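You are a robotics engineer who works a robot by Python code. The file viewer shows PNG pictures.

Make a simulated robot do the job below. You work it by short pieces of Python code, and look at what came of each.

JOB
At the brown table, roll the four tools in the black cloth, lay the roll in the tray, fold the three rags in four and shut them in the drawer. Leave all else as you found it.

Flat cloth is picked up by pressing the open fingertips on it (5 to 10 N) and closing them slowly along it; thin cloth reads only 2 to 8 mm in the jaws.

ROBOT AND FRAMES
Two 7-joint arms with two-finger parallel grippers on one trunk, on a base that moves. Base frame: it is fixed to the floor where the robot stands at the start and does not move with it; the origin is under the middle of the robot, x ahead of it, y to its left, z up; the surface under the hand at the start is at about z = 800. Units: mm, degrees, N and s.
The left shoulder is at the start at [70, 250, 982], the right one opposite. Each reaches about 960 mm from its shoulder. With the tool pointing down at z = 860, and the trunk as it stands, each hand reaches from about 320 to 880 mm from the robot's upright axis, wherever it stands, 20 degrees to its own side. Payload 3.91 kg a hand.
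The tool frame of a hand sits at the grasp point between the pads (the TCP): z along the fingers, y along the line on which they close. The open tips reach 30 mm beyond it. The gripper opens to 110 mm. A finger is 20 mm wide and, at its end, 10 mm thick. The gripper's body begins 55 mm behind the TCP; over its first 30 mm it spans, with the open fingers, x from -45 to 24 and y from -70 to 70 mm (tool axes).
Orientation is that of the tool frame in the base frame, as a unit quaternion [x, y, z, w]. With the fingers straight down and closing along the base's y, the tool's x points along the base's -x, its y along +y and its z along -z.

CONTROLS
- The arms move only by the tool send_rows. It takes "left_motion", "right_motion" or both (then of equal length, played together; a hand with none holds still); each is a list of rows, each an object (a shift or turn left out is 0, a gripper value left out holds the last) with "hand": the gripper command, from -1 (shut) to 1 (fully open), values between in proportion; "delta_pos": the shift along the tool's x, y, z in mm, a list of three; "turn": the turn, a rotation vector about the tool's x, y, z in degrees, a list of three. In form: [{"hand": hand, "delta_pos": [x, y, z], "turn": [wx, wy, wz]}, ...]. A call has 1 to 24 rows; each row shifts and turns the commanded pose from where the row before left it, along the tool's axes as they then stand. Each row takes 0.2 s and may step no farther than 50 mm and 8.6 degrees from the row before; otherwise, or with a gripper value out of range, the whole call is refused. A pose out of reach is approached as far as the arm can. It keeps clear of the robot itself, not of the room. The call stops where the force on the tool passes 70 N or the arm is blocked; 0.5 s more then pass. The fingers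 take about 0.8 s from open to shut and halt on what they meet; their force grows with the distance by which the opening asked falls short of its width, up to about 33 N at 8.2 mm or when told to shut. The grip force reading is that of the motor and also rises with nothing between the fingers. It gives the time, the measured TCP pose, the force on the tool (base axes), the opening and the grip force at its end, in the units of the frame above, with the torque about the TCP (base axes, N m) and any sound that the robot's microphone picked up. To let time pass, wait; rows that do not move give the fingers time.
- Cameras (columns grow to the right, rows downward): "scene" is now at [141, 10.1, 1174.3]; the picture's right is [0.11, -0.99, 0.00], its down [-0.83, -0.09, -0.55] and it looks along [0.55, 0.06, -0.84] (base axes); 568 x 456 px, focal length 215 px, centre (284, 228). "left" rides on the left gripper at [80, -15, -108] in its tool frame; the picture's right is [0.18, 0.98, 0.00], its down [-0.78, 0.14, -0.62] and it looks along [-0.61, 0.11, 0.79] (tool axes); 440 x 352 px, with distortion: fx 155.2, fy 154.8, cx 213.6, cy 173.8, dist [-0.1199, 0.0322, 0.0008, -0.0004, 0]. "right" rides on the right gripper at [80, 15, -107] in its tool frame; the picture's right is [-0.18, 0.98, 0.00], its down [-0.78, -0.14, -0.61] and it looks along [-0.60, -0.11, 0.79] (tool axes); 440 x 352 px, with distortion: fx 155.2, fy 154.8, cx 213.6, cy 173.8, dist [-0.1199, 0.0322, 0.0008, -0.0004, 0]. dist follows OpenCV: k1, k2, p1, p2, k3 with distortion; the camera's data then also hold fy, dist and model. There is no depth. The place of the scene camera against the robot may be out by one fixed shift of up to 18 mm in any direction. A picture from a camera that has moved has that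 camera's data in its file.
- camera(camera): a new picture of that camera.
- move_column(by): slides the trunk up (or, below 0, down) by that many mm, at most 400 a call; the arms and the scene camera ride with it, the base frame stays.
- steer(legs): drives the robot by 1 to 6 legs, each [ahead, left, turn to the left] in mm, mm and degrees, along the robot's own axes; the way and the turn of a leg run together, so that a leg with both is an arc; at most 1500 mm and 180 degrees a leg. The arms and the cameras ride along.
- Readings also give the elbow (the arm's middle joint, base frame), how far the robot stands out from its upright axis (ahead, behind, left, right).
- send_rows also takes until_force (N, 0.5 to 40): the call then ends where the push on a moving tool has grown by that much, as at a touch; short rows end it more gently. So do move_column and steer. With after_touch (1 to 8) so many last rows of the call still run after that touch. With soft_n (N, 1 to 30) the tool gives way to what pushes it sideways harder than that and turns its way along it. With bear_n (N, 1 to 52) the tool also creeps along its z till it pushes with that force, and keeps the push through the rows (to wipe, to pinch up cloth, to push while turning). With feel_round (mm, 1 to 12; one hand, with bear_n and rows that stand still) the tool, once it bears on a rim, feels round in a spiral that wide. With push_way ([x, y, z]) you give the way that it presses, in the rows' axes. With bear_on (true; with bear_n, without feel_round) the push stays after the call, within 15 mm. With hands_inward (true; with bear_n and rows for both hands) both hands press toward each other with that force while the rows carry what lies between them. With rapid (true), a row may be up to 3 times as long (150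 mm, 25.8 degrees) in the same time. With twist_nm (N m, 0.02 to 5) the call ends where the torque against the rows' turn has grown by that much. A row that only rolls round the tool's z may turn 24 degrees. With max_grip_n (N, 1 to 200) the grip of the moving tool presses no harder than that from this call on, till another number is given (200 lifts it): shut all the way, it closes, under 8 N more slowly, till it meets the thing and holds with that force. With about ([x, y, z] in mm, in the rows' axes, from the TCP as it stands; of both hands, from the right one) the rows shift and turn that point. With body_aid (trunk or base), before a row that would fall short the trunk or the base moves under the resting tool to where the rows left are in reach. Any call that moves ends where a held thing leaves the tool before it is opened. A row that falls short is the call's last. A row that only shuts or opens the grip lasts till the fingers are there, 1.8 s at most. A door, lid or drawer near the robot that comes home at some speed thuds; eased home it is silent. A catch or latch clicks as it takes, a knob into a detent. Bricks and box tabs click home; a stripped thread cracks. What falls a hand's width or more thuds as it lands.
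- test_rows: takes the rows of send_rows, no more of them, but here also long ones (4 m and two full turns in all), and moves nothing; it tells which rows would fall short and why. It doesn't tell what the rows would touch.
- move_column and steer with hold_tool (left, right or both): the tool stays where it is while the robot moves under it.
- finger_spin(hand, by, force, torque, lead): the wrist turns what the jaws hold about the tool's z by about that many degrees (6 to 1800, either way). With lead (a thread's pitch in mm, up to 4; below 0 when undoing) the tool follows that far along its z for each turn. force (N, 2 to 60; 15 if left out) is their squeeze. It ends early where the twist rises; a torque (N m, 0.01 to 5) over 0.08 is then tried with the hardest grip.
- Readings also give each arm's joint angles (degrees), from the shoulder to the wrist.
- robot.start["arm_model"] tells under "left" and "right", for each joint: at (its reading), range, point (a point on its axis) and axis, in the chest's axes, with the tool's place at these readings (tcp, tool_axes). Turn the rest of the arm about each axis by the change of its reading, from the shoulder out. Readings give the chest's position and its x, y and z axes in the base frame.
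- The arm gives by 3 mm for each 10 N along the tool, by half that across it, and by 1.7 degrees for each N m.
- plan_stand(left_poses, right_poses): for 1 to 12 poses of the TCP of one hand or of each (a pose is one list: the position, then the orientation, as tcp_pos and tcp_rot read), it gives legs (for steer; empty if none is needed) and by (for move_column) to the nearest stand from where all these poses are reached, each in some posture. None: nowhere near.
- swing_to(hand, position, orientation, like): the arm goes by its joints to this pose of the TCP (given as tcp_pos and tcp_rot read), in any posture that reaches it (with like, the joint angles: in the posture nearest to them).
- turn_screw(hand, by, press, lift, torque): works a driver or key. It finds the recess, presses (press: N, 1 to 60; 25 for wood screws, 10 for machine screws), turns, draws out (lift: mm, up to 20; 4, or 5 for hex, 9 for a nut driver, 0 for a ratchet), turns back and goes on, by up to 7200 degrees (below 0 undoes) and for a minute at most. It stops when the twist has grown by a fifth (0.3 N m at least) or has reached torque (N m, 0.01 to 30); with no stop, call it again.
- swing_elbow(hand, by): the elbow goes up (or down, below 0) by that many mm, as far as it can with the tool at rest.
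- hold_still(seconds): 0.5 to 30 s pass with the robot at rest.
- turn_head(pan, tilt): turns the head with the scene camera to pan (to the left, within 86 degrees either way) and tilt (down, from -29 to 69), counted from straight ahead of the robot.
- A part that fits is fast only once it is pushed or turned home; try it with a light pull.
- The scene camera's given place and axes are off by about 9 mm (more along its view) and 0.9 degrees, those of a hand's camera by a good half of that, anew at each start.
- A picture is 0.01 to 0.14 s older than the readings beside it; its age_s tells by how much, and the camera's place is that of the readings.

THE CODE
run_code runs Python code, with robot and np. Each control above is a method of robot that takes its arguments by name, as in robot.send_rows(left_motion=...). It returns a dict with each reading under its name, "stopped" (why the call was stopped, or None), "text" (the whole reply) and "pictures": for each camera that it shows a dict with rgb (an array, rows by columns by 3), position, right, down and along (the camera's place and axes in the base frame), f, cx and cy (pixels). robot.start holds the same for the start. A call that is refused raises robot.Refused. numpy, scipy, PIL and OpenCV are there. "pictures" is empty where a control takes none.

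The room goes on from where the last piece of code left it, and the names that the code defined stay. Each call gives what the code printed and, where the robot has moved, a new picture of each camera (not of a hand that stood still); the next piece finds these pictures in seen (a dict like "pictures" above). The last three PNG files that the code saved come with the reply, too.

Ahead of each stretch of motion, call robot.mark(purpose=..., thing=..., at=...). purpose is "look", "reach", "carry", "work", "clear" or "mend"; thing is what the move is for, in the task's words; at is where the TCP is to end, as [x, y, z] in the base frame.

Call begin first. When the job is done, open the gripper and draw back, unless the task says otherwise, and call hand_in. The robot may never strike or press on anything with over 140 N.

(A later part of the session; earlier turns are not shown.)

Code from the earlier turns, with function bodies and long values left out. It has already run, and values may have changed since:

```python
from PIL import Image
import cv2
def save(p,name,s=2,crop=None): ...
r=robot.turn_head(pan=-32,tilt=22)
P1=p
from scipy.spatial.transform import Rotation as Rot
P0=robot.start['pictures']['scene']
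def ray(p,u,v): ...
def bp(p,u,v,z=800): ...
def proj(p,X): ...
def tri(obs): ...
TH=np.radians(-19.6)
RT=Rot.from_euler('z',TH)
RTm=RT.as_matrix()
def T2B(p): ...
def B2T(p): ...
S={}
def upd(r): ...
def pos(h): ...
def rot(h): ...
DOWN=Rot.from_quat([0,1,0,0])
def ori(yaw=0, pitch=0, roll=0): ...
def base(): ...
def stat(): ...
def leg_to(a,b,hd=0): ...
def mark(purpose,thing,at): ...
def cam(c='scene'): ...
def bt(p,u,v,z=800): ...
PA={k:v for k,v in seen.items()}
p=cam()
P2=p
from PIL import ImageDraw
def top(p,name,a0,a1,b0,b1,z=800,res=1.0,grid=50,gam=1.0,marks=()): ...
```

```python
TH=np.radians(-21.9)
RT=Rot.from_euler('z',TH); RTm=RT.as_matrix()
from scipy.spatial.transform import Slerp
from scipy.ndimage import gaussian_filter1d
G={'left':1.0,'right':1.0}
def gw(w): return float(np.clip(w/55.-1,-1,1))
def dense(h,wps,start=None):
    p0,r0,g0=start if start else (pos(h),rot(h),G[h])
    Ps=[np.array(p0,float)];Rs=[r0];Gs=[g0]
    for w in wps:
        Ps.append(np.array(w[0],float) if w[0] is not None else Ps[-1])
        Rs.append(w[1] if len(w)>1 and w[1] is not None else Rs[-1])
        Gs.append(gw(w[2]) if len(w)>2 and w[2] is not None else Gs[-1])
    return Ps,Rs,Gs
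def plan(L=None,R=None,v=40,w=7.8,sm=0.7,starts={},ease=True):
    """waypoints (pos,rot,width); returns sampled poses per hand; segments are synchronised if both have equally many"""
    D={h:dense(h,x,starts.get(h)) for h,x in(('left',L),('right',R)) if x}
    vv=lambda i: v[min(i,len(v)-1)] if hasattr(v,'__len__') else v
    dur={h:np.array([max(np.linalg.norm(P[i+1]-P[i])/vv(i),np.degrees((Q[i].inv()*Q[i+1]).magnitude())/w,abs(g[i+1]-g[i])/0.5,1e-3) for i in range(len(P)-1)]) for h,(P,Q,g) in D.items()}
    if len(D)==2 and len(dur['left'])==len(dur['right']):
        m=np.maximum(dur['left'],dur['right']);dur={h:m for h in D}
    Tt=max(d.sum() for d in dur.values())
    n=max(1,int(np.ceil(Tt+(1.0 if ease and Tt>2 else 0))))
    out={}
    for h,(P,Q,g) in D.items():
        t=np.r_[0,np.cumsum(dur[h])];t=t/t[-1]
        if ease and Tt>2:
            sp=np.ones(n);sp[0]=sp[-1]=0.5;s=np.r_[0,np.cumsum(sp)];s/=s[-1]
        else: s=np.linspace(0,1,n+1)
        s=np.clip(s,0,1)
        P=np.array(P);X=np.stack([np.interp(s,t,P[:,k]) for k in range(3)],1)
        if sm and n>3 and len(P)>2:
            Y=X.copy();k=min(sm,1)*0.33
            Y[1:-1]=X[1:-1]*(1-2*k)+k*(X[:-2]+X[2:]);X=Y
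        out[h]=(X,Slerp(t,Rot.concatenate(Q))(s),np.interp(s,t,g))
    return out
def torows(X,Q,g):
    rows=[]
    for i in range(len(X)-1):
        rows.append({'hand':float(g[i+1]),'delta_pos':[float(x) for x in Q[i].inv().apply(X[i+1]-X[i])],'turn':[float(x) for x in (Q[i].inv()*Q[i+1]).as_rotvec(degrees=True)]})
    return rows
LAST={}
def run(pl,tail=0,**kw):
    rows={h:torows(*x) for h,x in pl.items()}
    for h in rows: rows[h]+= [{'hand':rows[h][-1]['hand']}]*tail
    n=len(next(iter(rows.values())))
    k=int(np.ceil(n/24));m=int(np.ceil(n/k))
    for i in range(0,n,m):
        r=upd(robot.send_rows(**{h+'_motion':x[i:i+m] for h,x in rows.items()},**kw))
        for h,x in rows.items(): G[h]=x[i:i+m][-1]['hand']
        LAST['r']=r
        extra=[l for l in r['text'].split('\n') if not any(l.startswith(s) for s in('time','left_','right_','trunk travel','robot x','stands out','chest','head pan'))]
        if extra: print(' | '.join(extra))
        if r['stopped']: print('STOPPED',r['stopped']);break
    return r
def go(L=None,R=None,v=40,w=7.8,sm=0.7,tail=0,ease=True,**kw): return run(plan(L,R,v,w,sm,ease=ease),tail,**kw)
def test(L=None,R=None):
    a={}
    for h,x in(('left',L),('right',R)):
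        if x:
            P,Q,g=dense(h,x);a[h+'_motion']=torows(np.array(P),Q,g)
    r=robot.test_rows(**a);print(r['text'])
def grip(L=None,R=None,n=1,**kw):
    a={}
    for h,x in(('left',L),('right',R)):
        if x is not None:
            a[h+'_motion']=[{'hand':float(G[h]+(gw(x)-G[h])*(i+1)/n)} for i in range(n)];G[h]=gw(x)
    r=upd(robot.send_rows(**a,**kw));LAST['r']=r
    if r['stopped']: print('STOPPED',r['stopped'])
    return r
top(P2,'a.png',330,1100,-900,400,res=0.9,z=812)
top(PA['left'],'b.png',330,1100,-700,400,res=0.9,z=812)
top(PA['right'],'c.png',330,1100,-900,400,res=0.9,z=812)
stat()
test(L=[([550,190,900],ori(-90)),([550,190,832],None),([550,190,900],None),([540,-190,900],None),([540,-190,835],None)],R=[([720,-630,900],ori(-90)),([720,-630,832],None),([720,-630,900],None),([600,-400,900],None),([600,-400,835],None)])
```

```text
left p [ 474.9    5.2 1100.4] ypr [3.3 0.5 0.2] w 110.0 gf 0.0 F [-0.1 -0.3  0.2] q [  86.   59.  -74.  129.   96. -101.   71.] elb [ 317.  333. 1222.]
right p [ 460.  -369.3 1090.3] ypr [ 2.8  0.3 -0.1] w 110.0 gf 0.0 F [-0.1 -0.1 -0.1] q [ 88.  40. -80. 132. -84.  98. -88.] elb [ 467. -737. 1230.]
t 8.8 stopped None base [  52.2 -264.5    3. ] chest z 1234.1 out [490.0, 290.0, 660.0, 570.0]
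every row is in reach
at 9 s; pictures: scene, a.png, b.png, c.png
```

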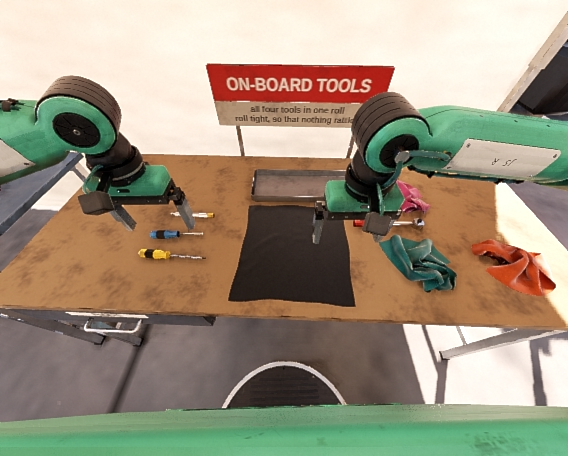

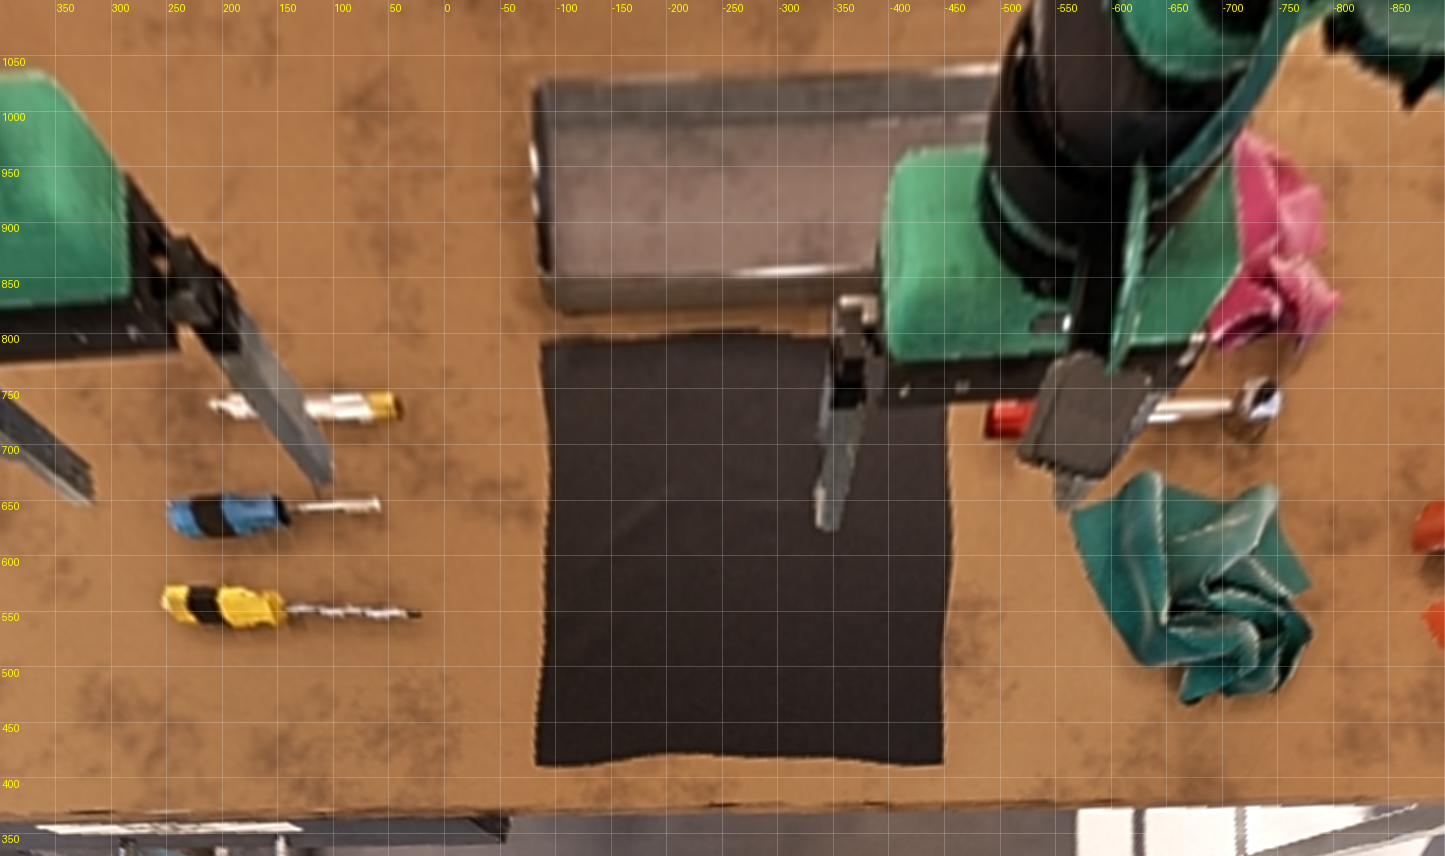

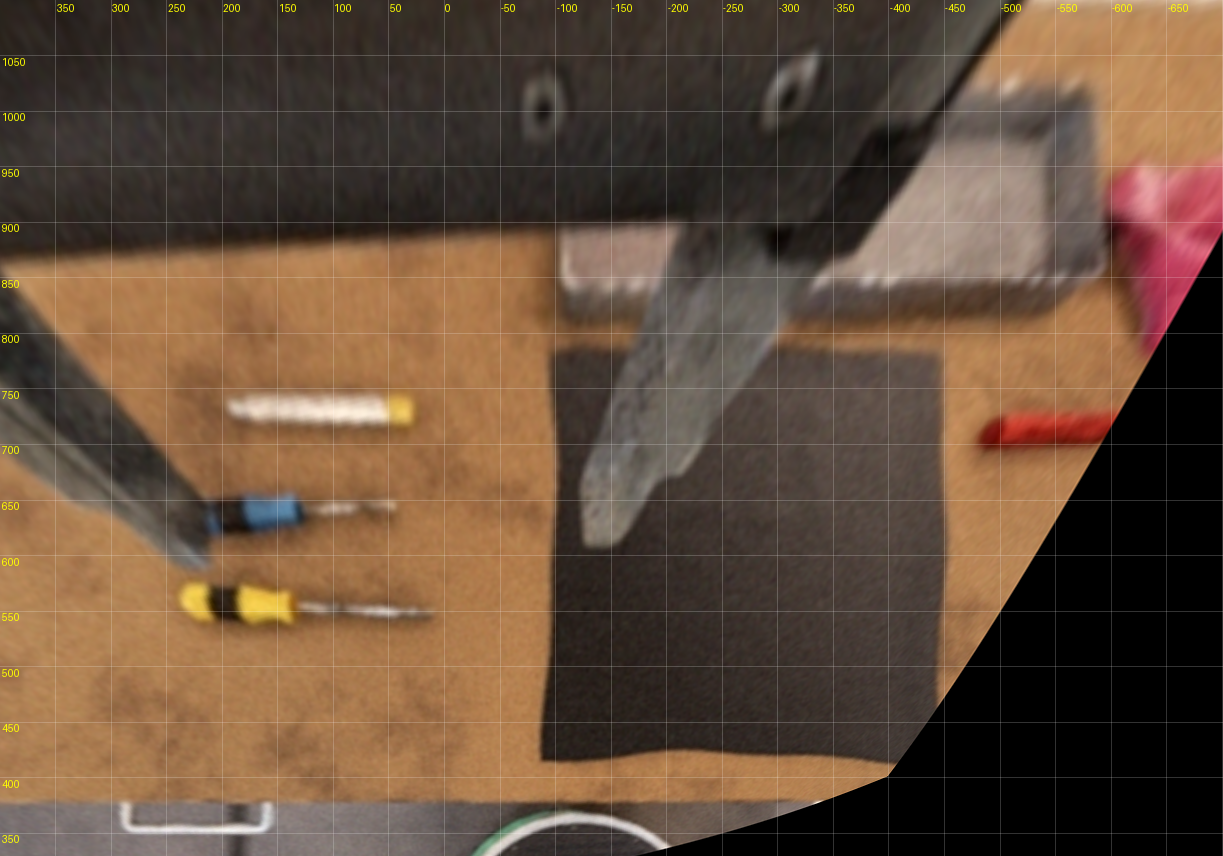

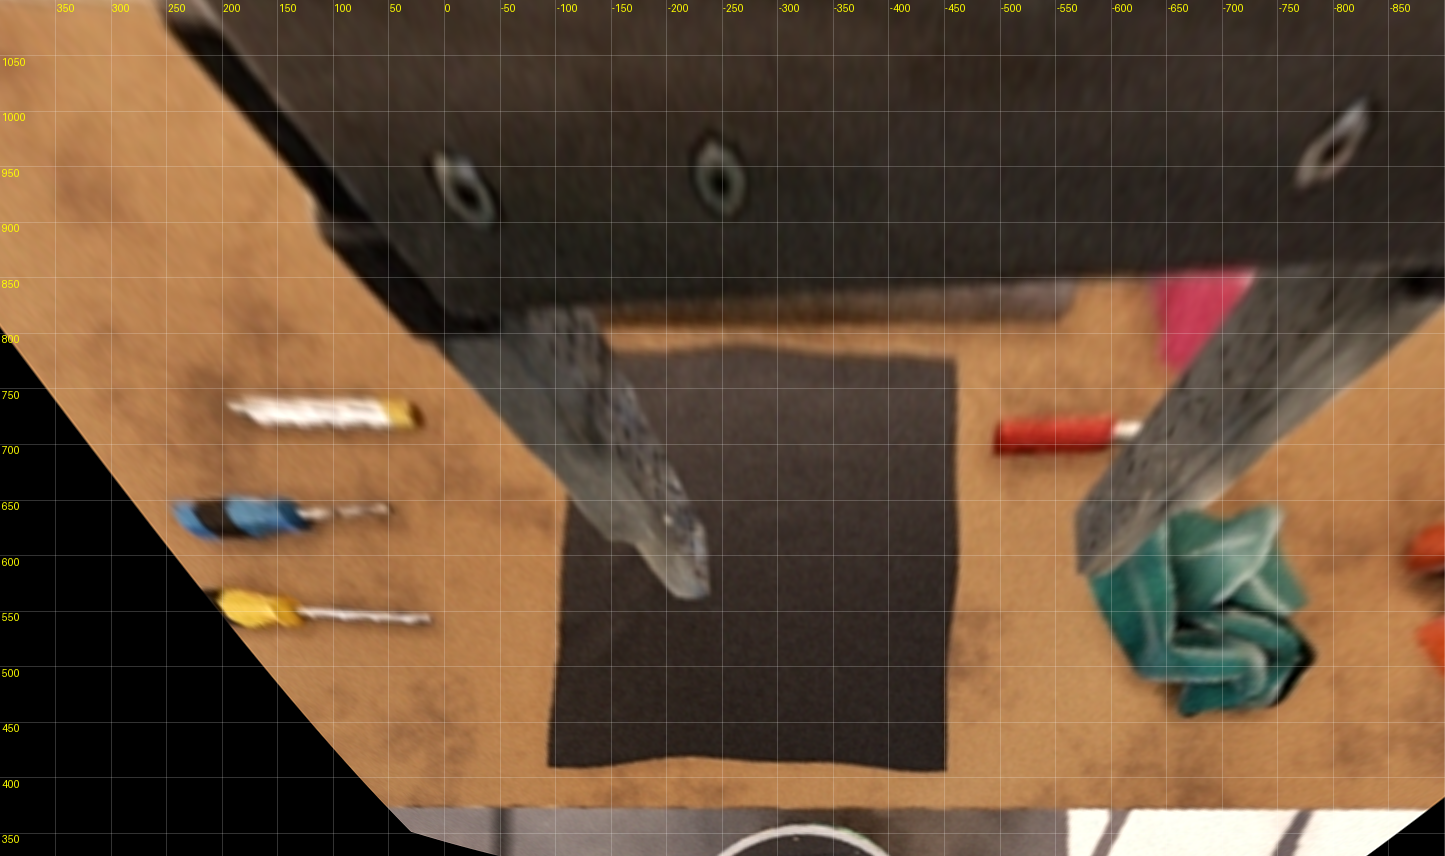

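```python
mark('reach','the four tools (ratchet and yellow screwdriver)',[717,-622,885])
go(L=[([553,178,960],ori(-75),70),([553,178,885],ori(-91.5),62)],R=[([717,-622,960],ori(-72),60),([717,-622,885],ori(-87),52)],v=42)
stat()
pl=cam('left');pr=cam('right');ps=cam()
top(pl,'a.png',450,800,-50,330,res=0.4,z=814,grid=20)
top(pr,'b.png',600,850,-820,-440,res=0.4,z=811,grid=20)
save(ps,'c.png',3,(60,100,568,340))
```

```text
left joints allow a turn about the tool's z of: [110.0, -230.0] | right joints allow a turn about the tool's z of: [230.0, -110.0]
left p [553.2 176.8 885.7] ypr [-91.6  -0.1  -0.1] w 63.8 gf 0.1 F [-0.3 -0.   0.2] q [ 66.  69. -85. 105.  77. -76. -57.] elb [ 242.  363. 1171.]
right p [ 716.1 -622.6  885.1] ypr [-86.9   0.3   0.2] w 51.0 gf 0.1 F [-0.2  0.  -0.2] q [  71.   52.  -85.   82. -100.   79.  -61.] elb [ 397. -803. 1152.]
t 13.0 stopped None base [  52.3 -264.6    3. ] chest z 1233.9 out [700.0, 290.0, 690.0, 630.0]
at 13 s; pictures: scene, right, left, a.png, b.png, c.png
```

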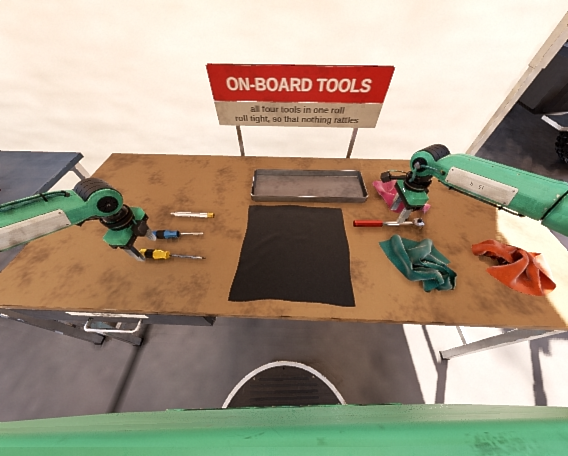

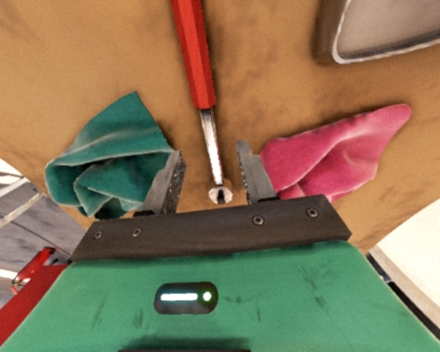

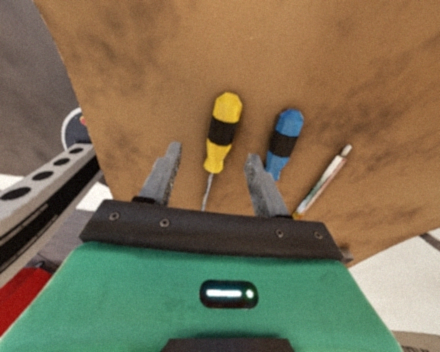

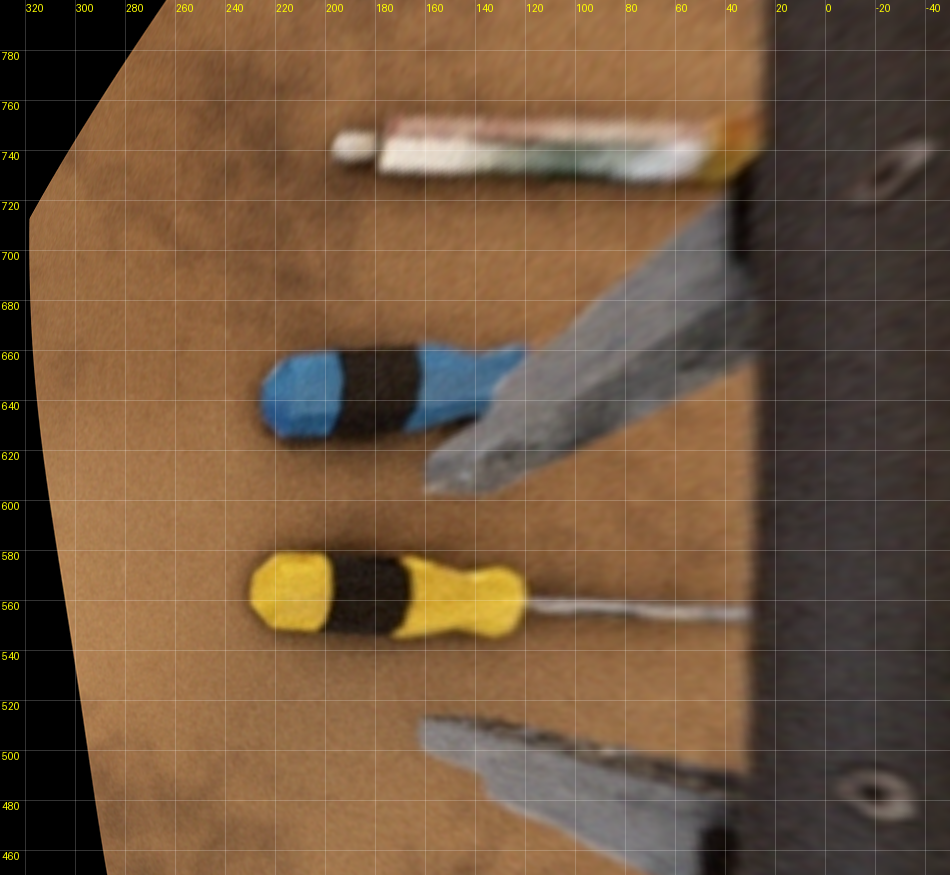

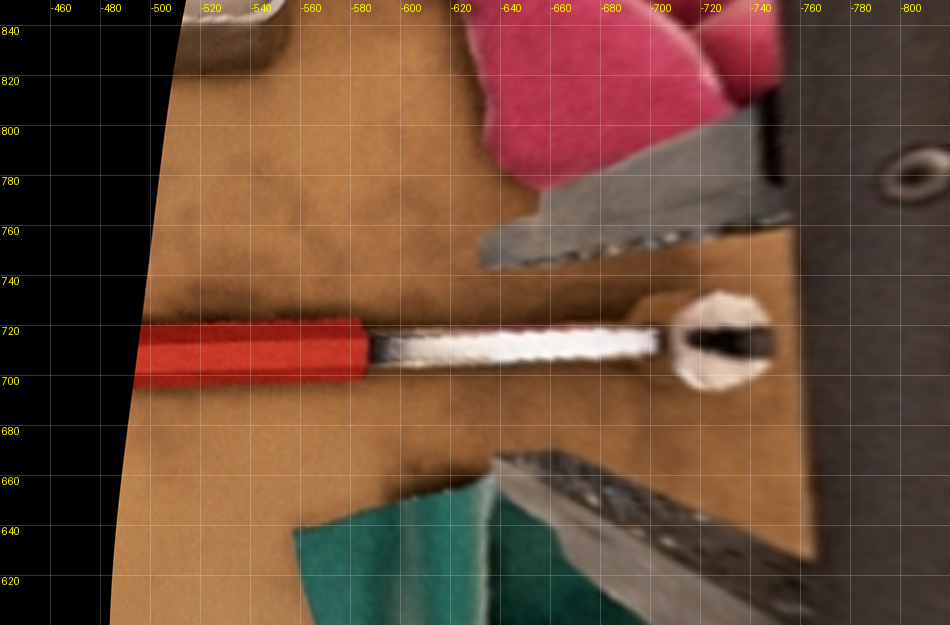

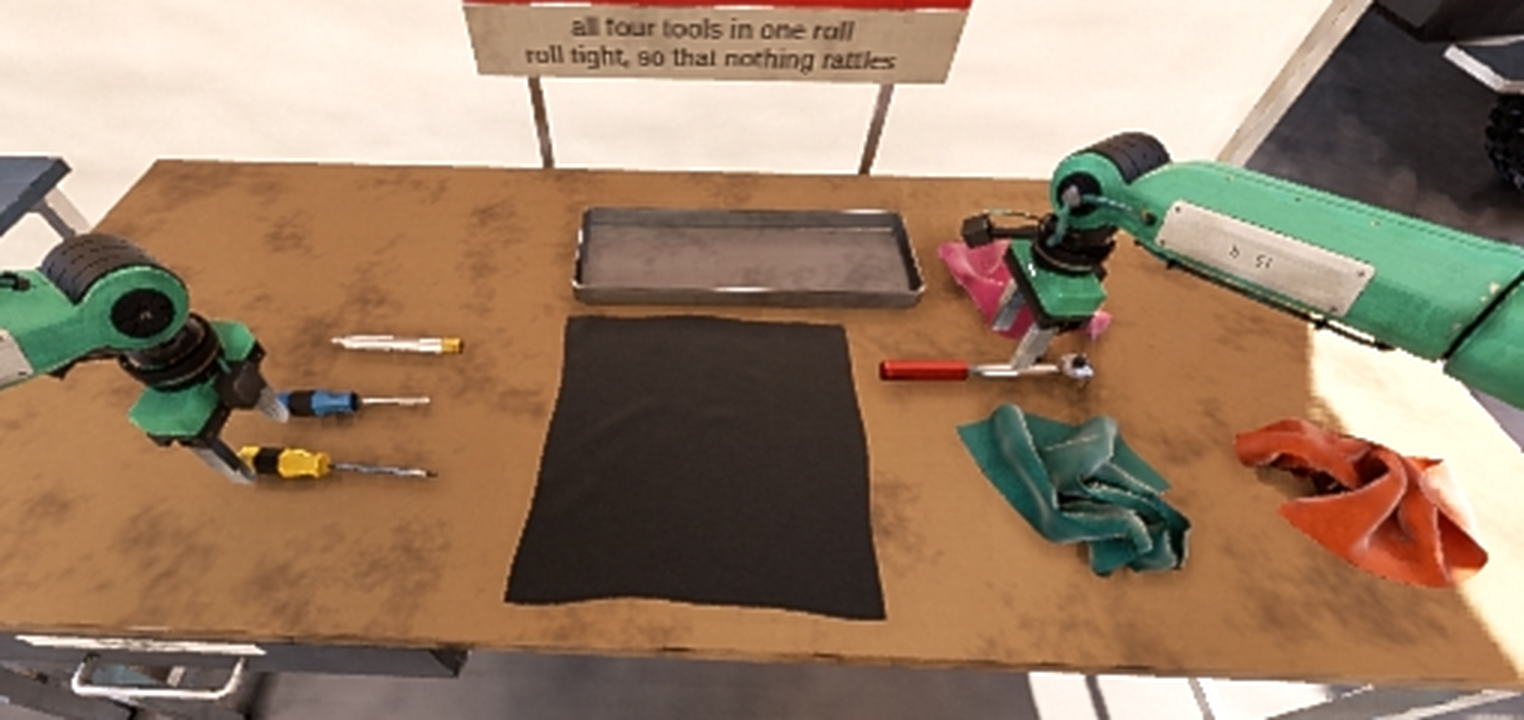

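```python
VIEWS=[]
def keep(tag,**ps):
    for c,p in ps.items(): VIEWS.append(dict(tag=tag,c=c,p=p,S={k:v for k,v in S.items()}))
keep('pregrasp1',left=pl,right=pr,scene=ps)
def toolpt(h,x): return T2B(pos(h)+rot(h).apply(x))
ims=[]
for h,p in(('left',pl),('right',pr)):
    w=S[h+'_grip_width']/2
    I=Image.fromarray(p['rgb'][110:230,120:320]).resize((1200,720),Image.LANCZOS);d=ImageDraw.Draw(I)
    for s in(-1,1):
        for z in (30,0):
            q=[proj(p,toolpt(h,[x,s*y,z])) for x,y in((10,w),(-10,w),(-10,w+10),(10,w+10),(10,w))]
            d.line([((u+.5-120)*6,(v+.5-110)*6) for u,v in q],fill=(0,255,0))
    I.save(h[0]+'.png')
    print(h,B2T(p['position']),bt(p,*proj(p,toolpt(h,[0,0,30])),812))
```

```text
left [541.  257.2 993.6] [557.1 151.2 812. ]
right [ 726.7 -542.3  992.4] [ 712.6 -647.7  812. ]
at 13 s; pictures: l.png, r.png
```

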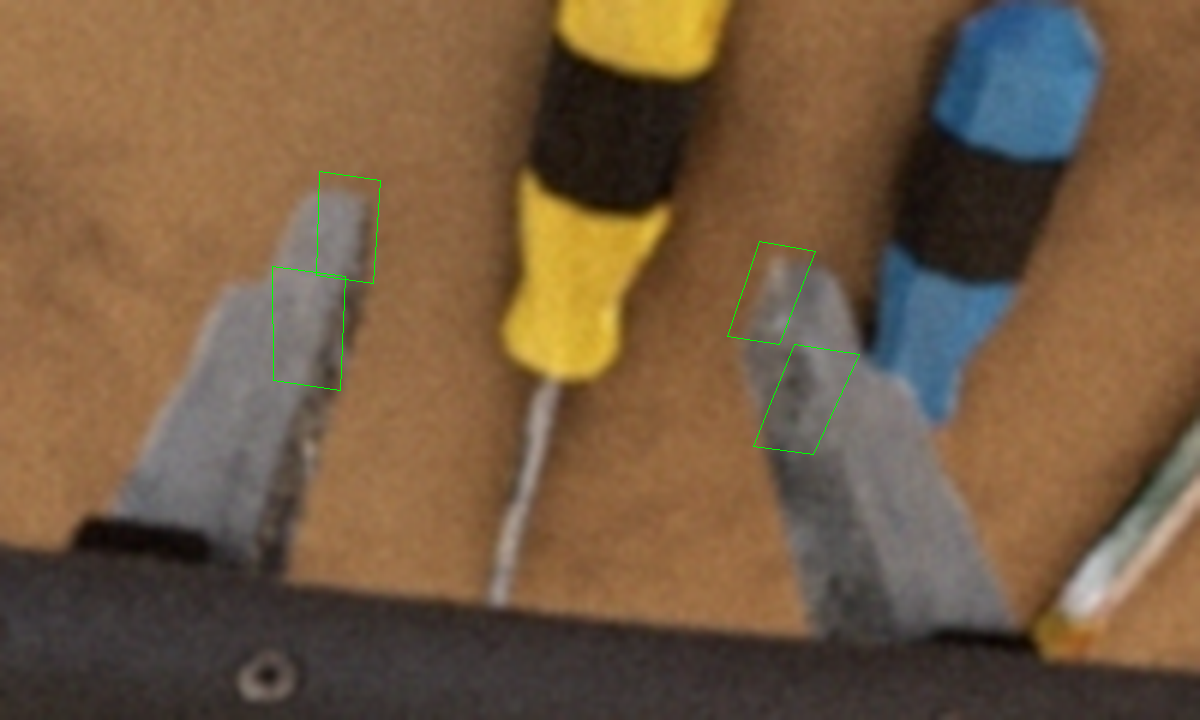

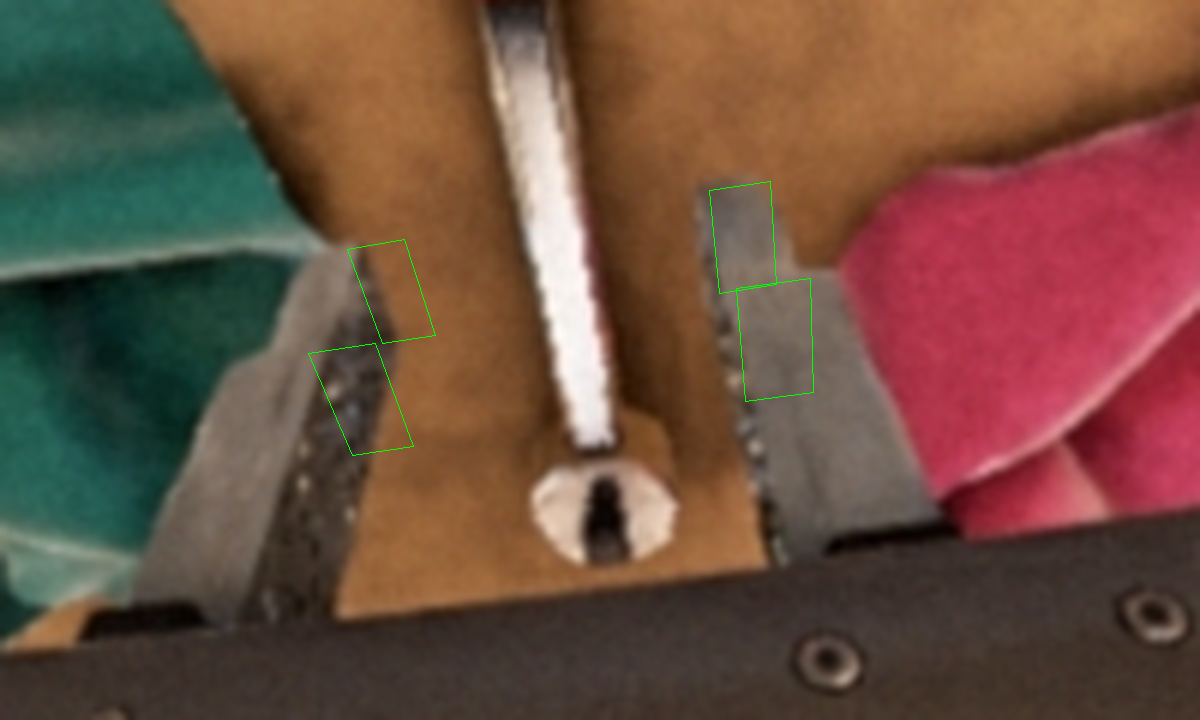

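```python
mark('reach','the ratchet and the yellow screwdriver',[717,-640,834])
go(L=[([560,174,852],ori(-92.5),56)],R=[([717,-640,852],ori(-88),44)],v=20)
stat()
go(L=[([560,174,828],None)],R=[([717,-640,828],None)],v=2.5,ease=False,until_force=3)
stat()
```

```text
left joints allow a turn about the tool's z of: [110.0, -230.0] | right joints allow a turn about the tool's z of: [230.0, -110.0]
left p [559.4 173.8 851.9] ypr [-92.5  -0.   -0.2] w 55.8 gf 0.2 F [-0.1 -0.1  0.3] q [ 64.  66. -86. 102.  76. -73. -58.] elb [ 252.  356. 1157.]
right p [ 717.2 -640.3  852.4] ypr [-87.8  -0.1   0.2] w 44.0 gf 0.1 F [-0.3  0.1  0.1] q [  68.   52.  -85.   79. -101.   75.  -62.] elb [ 394. -802. 1141.]
t 13.8 stopped None base [  52.3 -264.6    3. ] chest z 1233.9 out [700.0, 290.0, 680.0, 630.0]
left joints allow a turn about the tool's z of: [110.0, -230.0] | right joints allow a turn about the tool's z of: [240.0, -110.0] | stopped in row 10 (left hand): the force on the tool changed by as much as was asked; the commanded pose now lies on the row's line, as far along as the tool got
STOPPED stopped in row 10 (left hand): the force on the tool changed by as much as was asked; the commanded pose now lies on the row's line, as far along as the tool got
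left p [560.6 173.8 831.5] ypr [-92.5  -0.   -0.2] w 55.8 gf 0.0 F [-0.3 -0.1  0.2] q [ 62.  65. -86. 100.  74. -71. -59.] elb [ 257.  352. 1149.]
right p [ 717.3 -640.3  830.6] ypr [-87.8  -0.1   0.2] w 44.0 gf 0.0 F [-0.2  0.2 -0.1] q [  67.   52.  -85.   77. -101.   73.  -63.] elb [ 395. -797. 1131.]
t 16.4 stopped stopped in row 10 (left hand): the force on the tool changed by as much as was asked; the commanded pose now lies on the row's line, as far along as the tool got base [  52.3 -264.6    3. ] chest z 1233.8 out [700.0, 290.0, 680.0, 620.0]
at 16 s; pictures: scene, right, left
```

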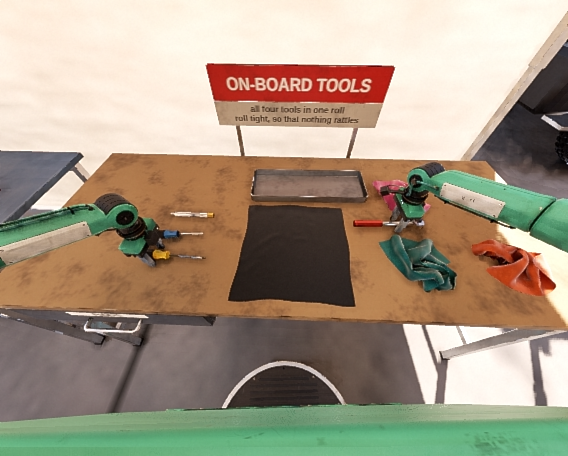

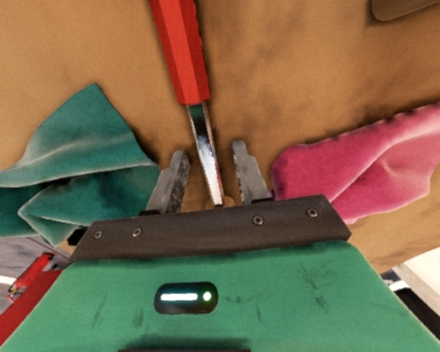

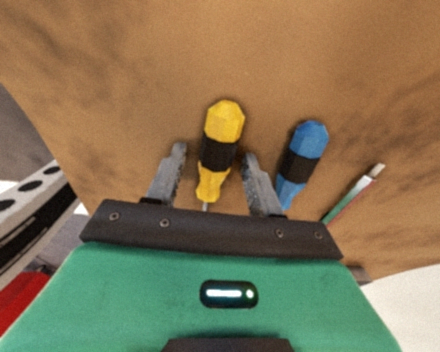

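```python
keep('low1',left=seen['left'],right=seen['right'],scene=seen['scene'])
go(L=[(pos('left')+[0,0,1.5],None,0)],R=[(pos('right')+[0,0,1.5],None,0)],ease=False,tail=3)
stat()
mark('carry','the ratchet and the yellow screwdriver',[600,-295,900])
go(L=[(pos('left')+[0,-5,55],None)],R=[(pos('right')+[-5,5,60],None)],v=22,tail=0)
stat()
print(B2T(S['left_ft_torque'])*1000,B2T(S['right_ft_torque'])*1000)
```

```text
left joints allow a turn about the tool's z of: [110.0, -230.0] | right joints allow a turn about the tool's z of: [240.0, -110.0]
left p [560.7 173.2 832.6] ypr [-92.5   0.1  -0.2] w 28.9 gf 33.5 F [-0.2 -0.2  0.3] q [ 62.  65. -86. 100.  74. -71. -59.] elb [ 257.  352. 1149.]
right p [ 716.7 -640.6  831.7] ypr [-88.4  -0.3   0.2] w 13.8 gf 32.7 F [ 0.2 -0.2 -0.1] q [  67.   52.  -85.   77. -101.   73.  -62.] elb [ 394. -799. 1132.]
t 18.6 stopped None base [  52.3 -264.6    3. ] chest z 1233.9 out [700.0, 290.0, 680.0, 620.0]
left joints allow a turn about the tool's z of: [110.0, -230.0] | right joints allow a turn about the tool's z of: [230.0, -110.0]
left p [560.  168.2 887. ] ypr [-92.5   0.1  -0.2] w 28.9 gf 33.1 F [-0.2 -0.1 -0.7] q [ 66.  67. -83. 104.  77. -77. -58.] elb [ 249.  359. 1165.]
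right p [ 712.3 -635.9  892.1] ypr [-88.2  -0.1  -0.1] w 13.8 gf 33.2 F [-0.5 -0.2 -5.3] q [  71.   54.  -84.   83. -100.   79.  -60.] elb [ 389. -811. 1155.]
t 20.4 stopped None base [  52.3 -264.6    3. ] chest z 1234.3 out [700.0, 290.0, 680.0, 640.0]
[ 11.2 -27.8   0. ] [-113.2  -67.     0. ]
at 20 s; pictures: scene, right, left
```

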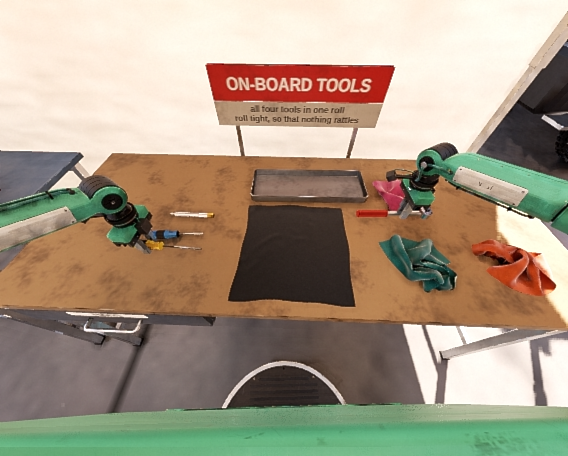

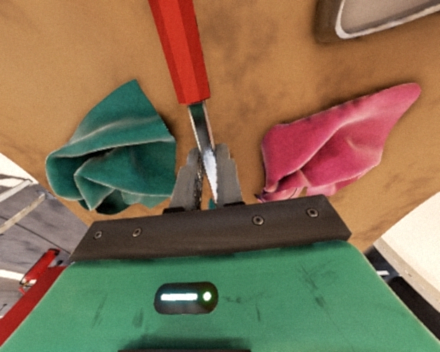

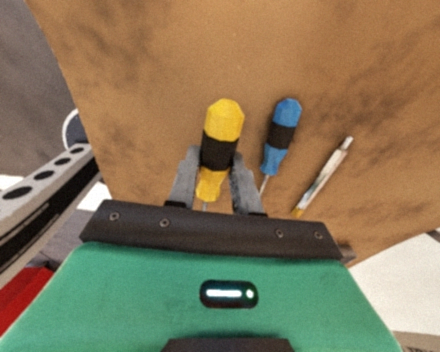

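```python
mark('carry','the yellow screwdriver',[566,-192,835])
go(L=[([564,-150,885],ori(-90)),([566,-192,862],None),([566,-192,835.5],None)],R=[([625,-520,900],ori(-90)),([615,-505,898],None),([610,-498,895],None)],v=[40,22,9])
grip(L=46,n=2)
stat()
mark('carry','the ratchet',[594,-292,835])
go(L=[([566,-188,885],None,50),([610,0,915],ori(-45),56),([642,150,905],ori(20),56)],R=[([606,-480,892],None),([596,-330,885],None),([594,-292,862],None)],v=[25,40,40])
stat()
pr=cam('right');ps=cam()
top(pr,'a.png',450,750,-480,-60,res=0.4,z=815,grid=20)
top(ps,'b.png',380,850,-520,-20,res=0.5,z=815,grid=20)
```

```text
left joints allow a turn about the tool's z of: [160.0, -220.0] | right joints allow a turn about the tool's z of: [210.0, -140.0]
left p [ 566.4 -191.3  835.6] ypr [-90.1   0.2   0.4] w 45.9 gf 0.0 F [-0.1 -0.2  0.3] q [ 64.  24. -88.  99.  64. -85. -17.] elb [ 436.  154. 1069.]
right p [ 609.7 -497.1  894.4] ypr [-89.9   0.   -0. ] w 13.8 gf 33.1 F [-0.2 -0.3 -5. ] q [  68.   52.  -85.  107. -106.   82.  -32.] elb [ 397. -798. 1140.]
t 25.2 stopped None base [  52.3 -264.6    3. ] chest z 1234.7 out [600.0, 290.0, 460.0, 630.0]
left joints allow a turn about the tool's z of: [220.0, -120.0] | right joints allow a turn about the tool's z of: [210.0, -160.0]
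left p [641.4 149.6 904. ] ypr [20.  -0.3 -0.5] w 55.9 gf 0.0 F [-0.2 -0.2  0.2] q [ 62.  56. -71.  92.  75. -85.  50.] elb [ 309.  321. 1128.]
right p [ 595.1 -291.8  862.2] ypr [-89.9  -0.3   0.1] w 13.8 gf 32.9 F [-0.5  0.2 -4.8] q [  67.   26.  -88.   98. -112.   85.  -14.] elb [ 485. -647. 1093.]
t 29.9 stopped None base [  52.3 -264.6    3. ] chest z 1233.8 out [660.0, 290.0, 650.0, 470.0]
at 30 s; pictures: scene, right, left, a.png, b.png
```

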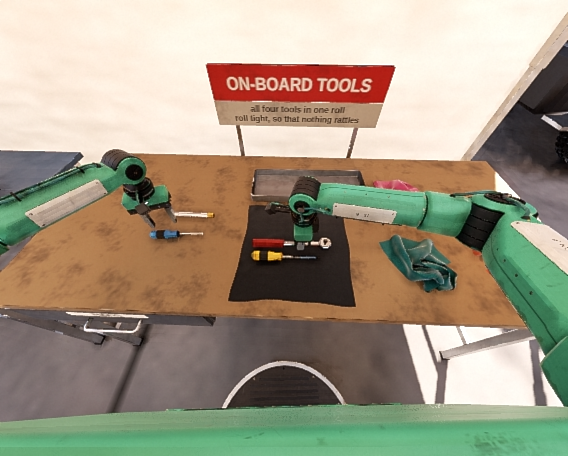

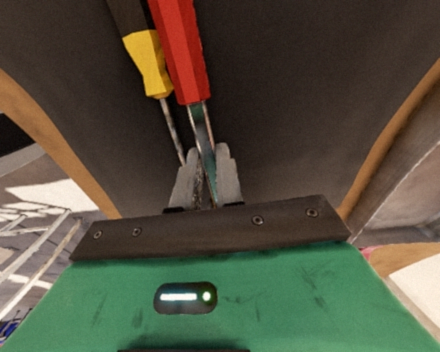

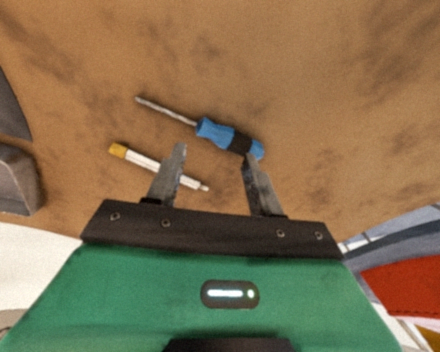

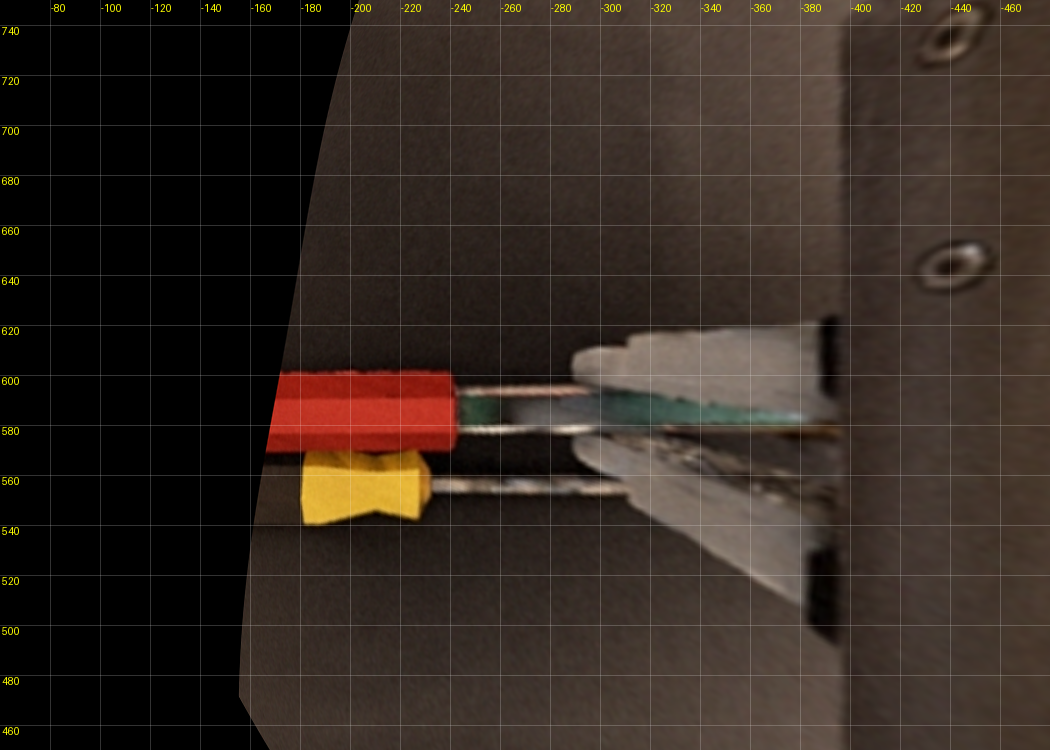

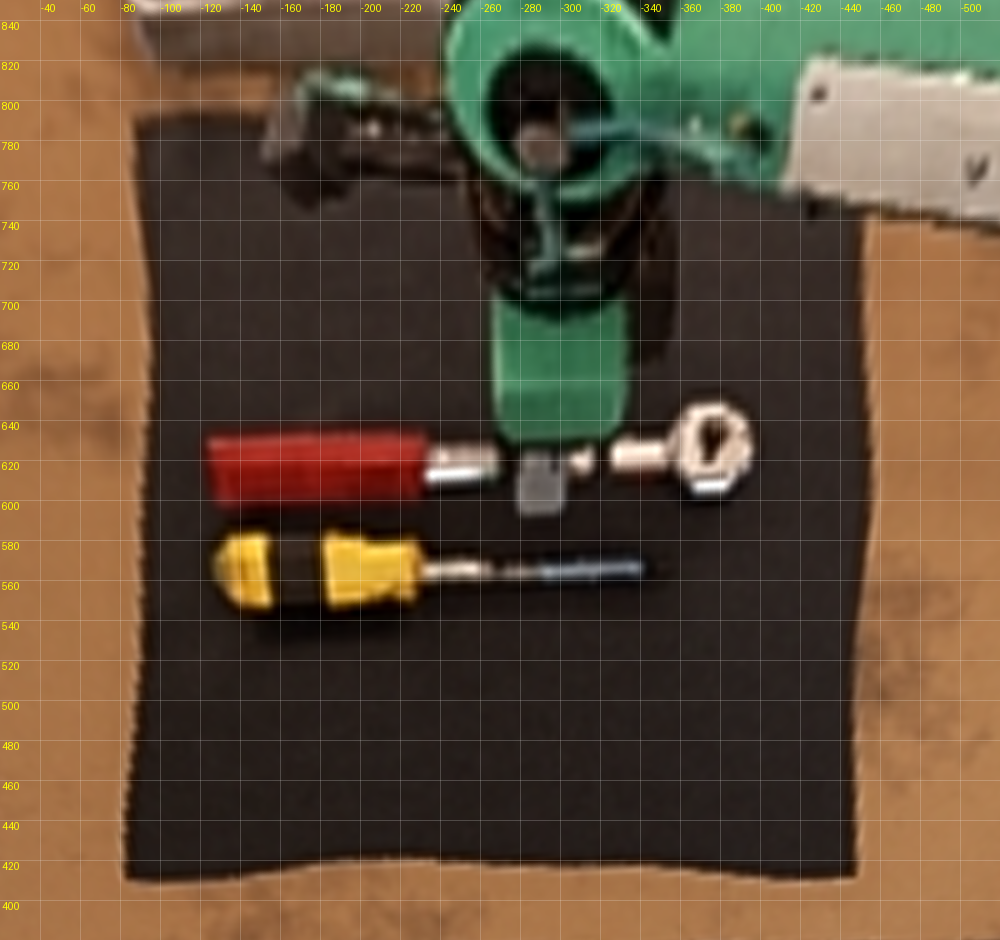

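```python
pl=cam('left');keep('mid2',left=pl,right=pr,scene=ps)
top(pl,'a.png',580,800,0,280,res=0.3,z=813,grid=20)
mark('carry','the ratchet',[593,-295,835])
go(L=[([642,170,893],ori(70),54),([642,174,878],ori(92),54)],R=[([593,-295,845],None),([593,-295,834.5],None)],v=[25,6])
stat()
pl=cam('left');keep('pre2',left=pl)
top(pl,'b.png',580,800,0,280,res=0.3,z=813,grid=20)
```

```text
left joints allow a turn about the tool's z of: [290.0, -50.0] | right joints allow a turn about the tool's z of: [220.0, -160.0]
left p [642.  173.8 878. ] ypr [91.9  0.2  0.1] w 55.9 gf 0.1 F [-0.4 -0.1  0.1] q [ 57.  56. -66.  88.  72. -85. 118.] elb [ 300.  319. 1108.]
right p [ 592.2 -294.7  834.3] ypr [-89.9  -0.3   0.1] w 13.8 gf 33.3 F [-0.3 -0.  -5. ] q [  65.   26.  -90.   97. -114.   83.  -14.] elb [ 480. -647. 1081.]
t 32.5 stopped None base [  52.3 -264.6    3. ] chest z 1234.0 out [670.0, 290.0, 650.0, 470.0]
at 32 s; pictures: scene, right, left, a.png, b.png
```

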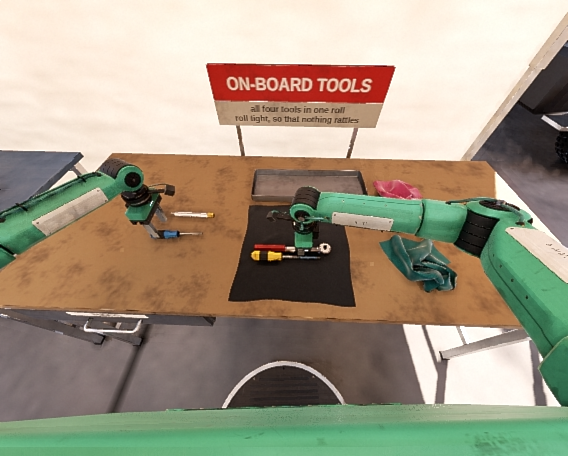

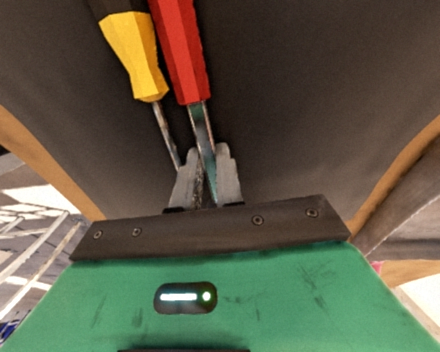

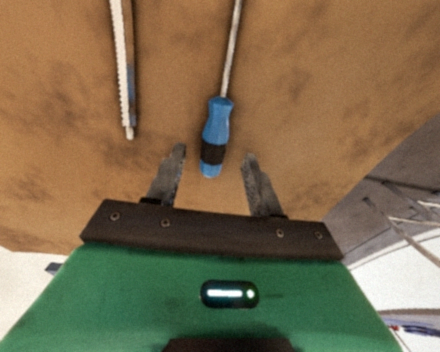

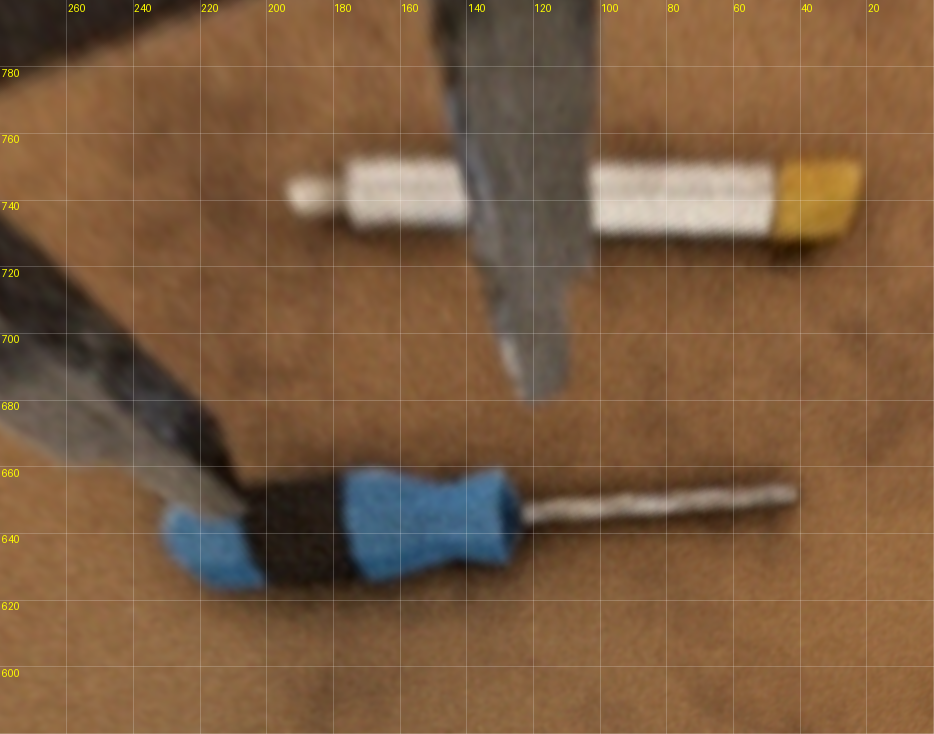

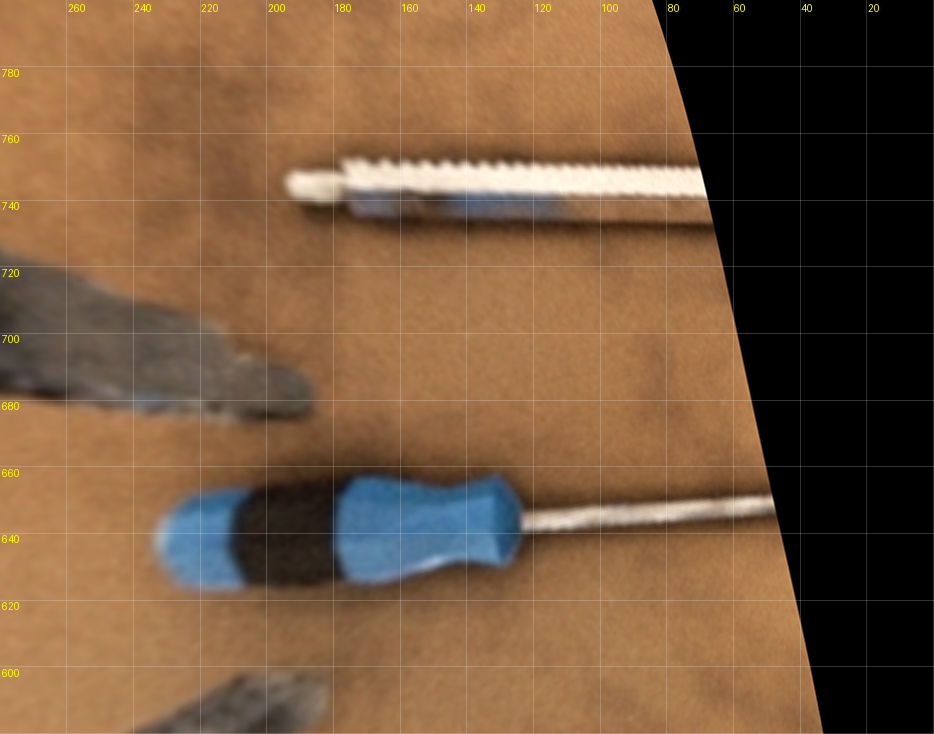

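```python
go(L=[([641,178,845],ori(94),52),([641,178,833],None)],R=[([592.5,-294.7,832.5],None),([592.5,-294.7,831.5],None)],v=[16,8])
stat()
mark('reach','the blue screwdriver',[641,178,833])
grip(L=0,R=27,n=3)
go(L=[(None,None)],R=[(None,None)],tail=1)
stat()
mark('carry','the blue screwdriver',[578,-322,875])
go(L=[([641,172,890],ori(92)),([605,-130,915],ori(-55)),([578,-315,885],ori(-90))],R=[([592,-295,890],None),([520,-480,930],ori(-45),50),([450,-545,920],ori(-15),50)],v=[22,40,36],w=8.3)
stat()
pl=cam('left');ps=cam()
top(pl,'a.png',480,700,-440,-100,res=0.35,z=815,grid=20)
```

```text
left joints allow a turn about the tool's z of: [290.0, -50.0] | right joints allow a turn about the tool's z of: [220.0, -160.0]
left p [640.9 178.2 833.1] ypr [93.9 -0.  -0.2] w 52.9 gf 0.0 F [-0.3 -0.   0.4] q [ 54.  54. -68.  85.  70. -80. 119.] elb [ 299.  314. 1095.]
right p [ 592.6 -295.1  833.7] ypr [-89.9  -0.3   0.2] w 13.8 gf 33.4 F [-0.6  0.4 -0.8] q [  65.   26.  -90.   97. -114.   82.  -14.] elb [ 479. -647. 1080.]
t 33.8 stopped None base [  52.3 -264.6    3. ] chest z 1234.3 out [670.0, 290.0, 640.0, 470.0]
left joints allow a turn about the tool's z of: [290.0, -50.0] | right joints allow a turn about the tool's z of: [220.0, -160.0]
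left p [640.9 178.1 833.1] ypr [94.3 -0.1  0.1] w 28.7 gf 32.8 F [ 0.2 -0.7  0.9] q [ 54.  54. -68.  85.  70. -80. 119.] elb [ 299.  314. 1095.]
right p [ 592.6 -295.6  833.9] ypr [-90.   -0.1   0.2] w 26.9 gf 0.0 F [-0.2 -0.4  0. ] q [  65.   26.  -89.   97. -114.   82.  -14.] elb [ 479. -647. 1080.]
t 36.7 stopped None base [  52.3 -264.6    3. ] chest z 1234.3 out [670.0, 290.0, 640.0, 470.0]
left joints allow a turn about the tool's z of: [230.0, -120.0] | right joints allow a turn about the tool's z of: [230.0, -130.0]
left joints allow a turn about the tool's z of: [160.0, -200.0] | right joints allow a turn about the tool's z of: [270.0, -70.0]
left p [ 576.6 -314.3  884.6] ypr [-89.9  -0.4   0.2] w 28.7 gf 32.5 F [-0.3 -0.  -0.3] q [ 70.   8. -89.  90.  69. -88. -11.] elb [ 482.   46. 1096.]
right p [ 450.5 -545.6  917.7] ypr [-14.8  -0.   -0.3] w 49.8 gf 0.0 F [-0.4 -0.4 -0.1] q [  70.   71.  -93.  134. -110.   80.  -97.] elb [ 296. -874. 1184.]
t 44.7 stopped None base [  52.3 -264.6    3. ] chest z 1235.0 out [580.0, 290.0, 340.0, 690.0]
at 45 s; pictures: scene, right, left, a.png
```

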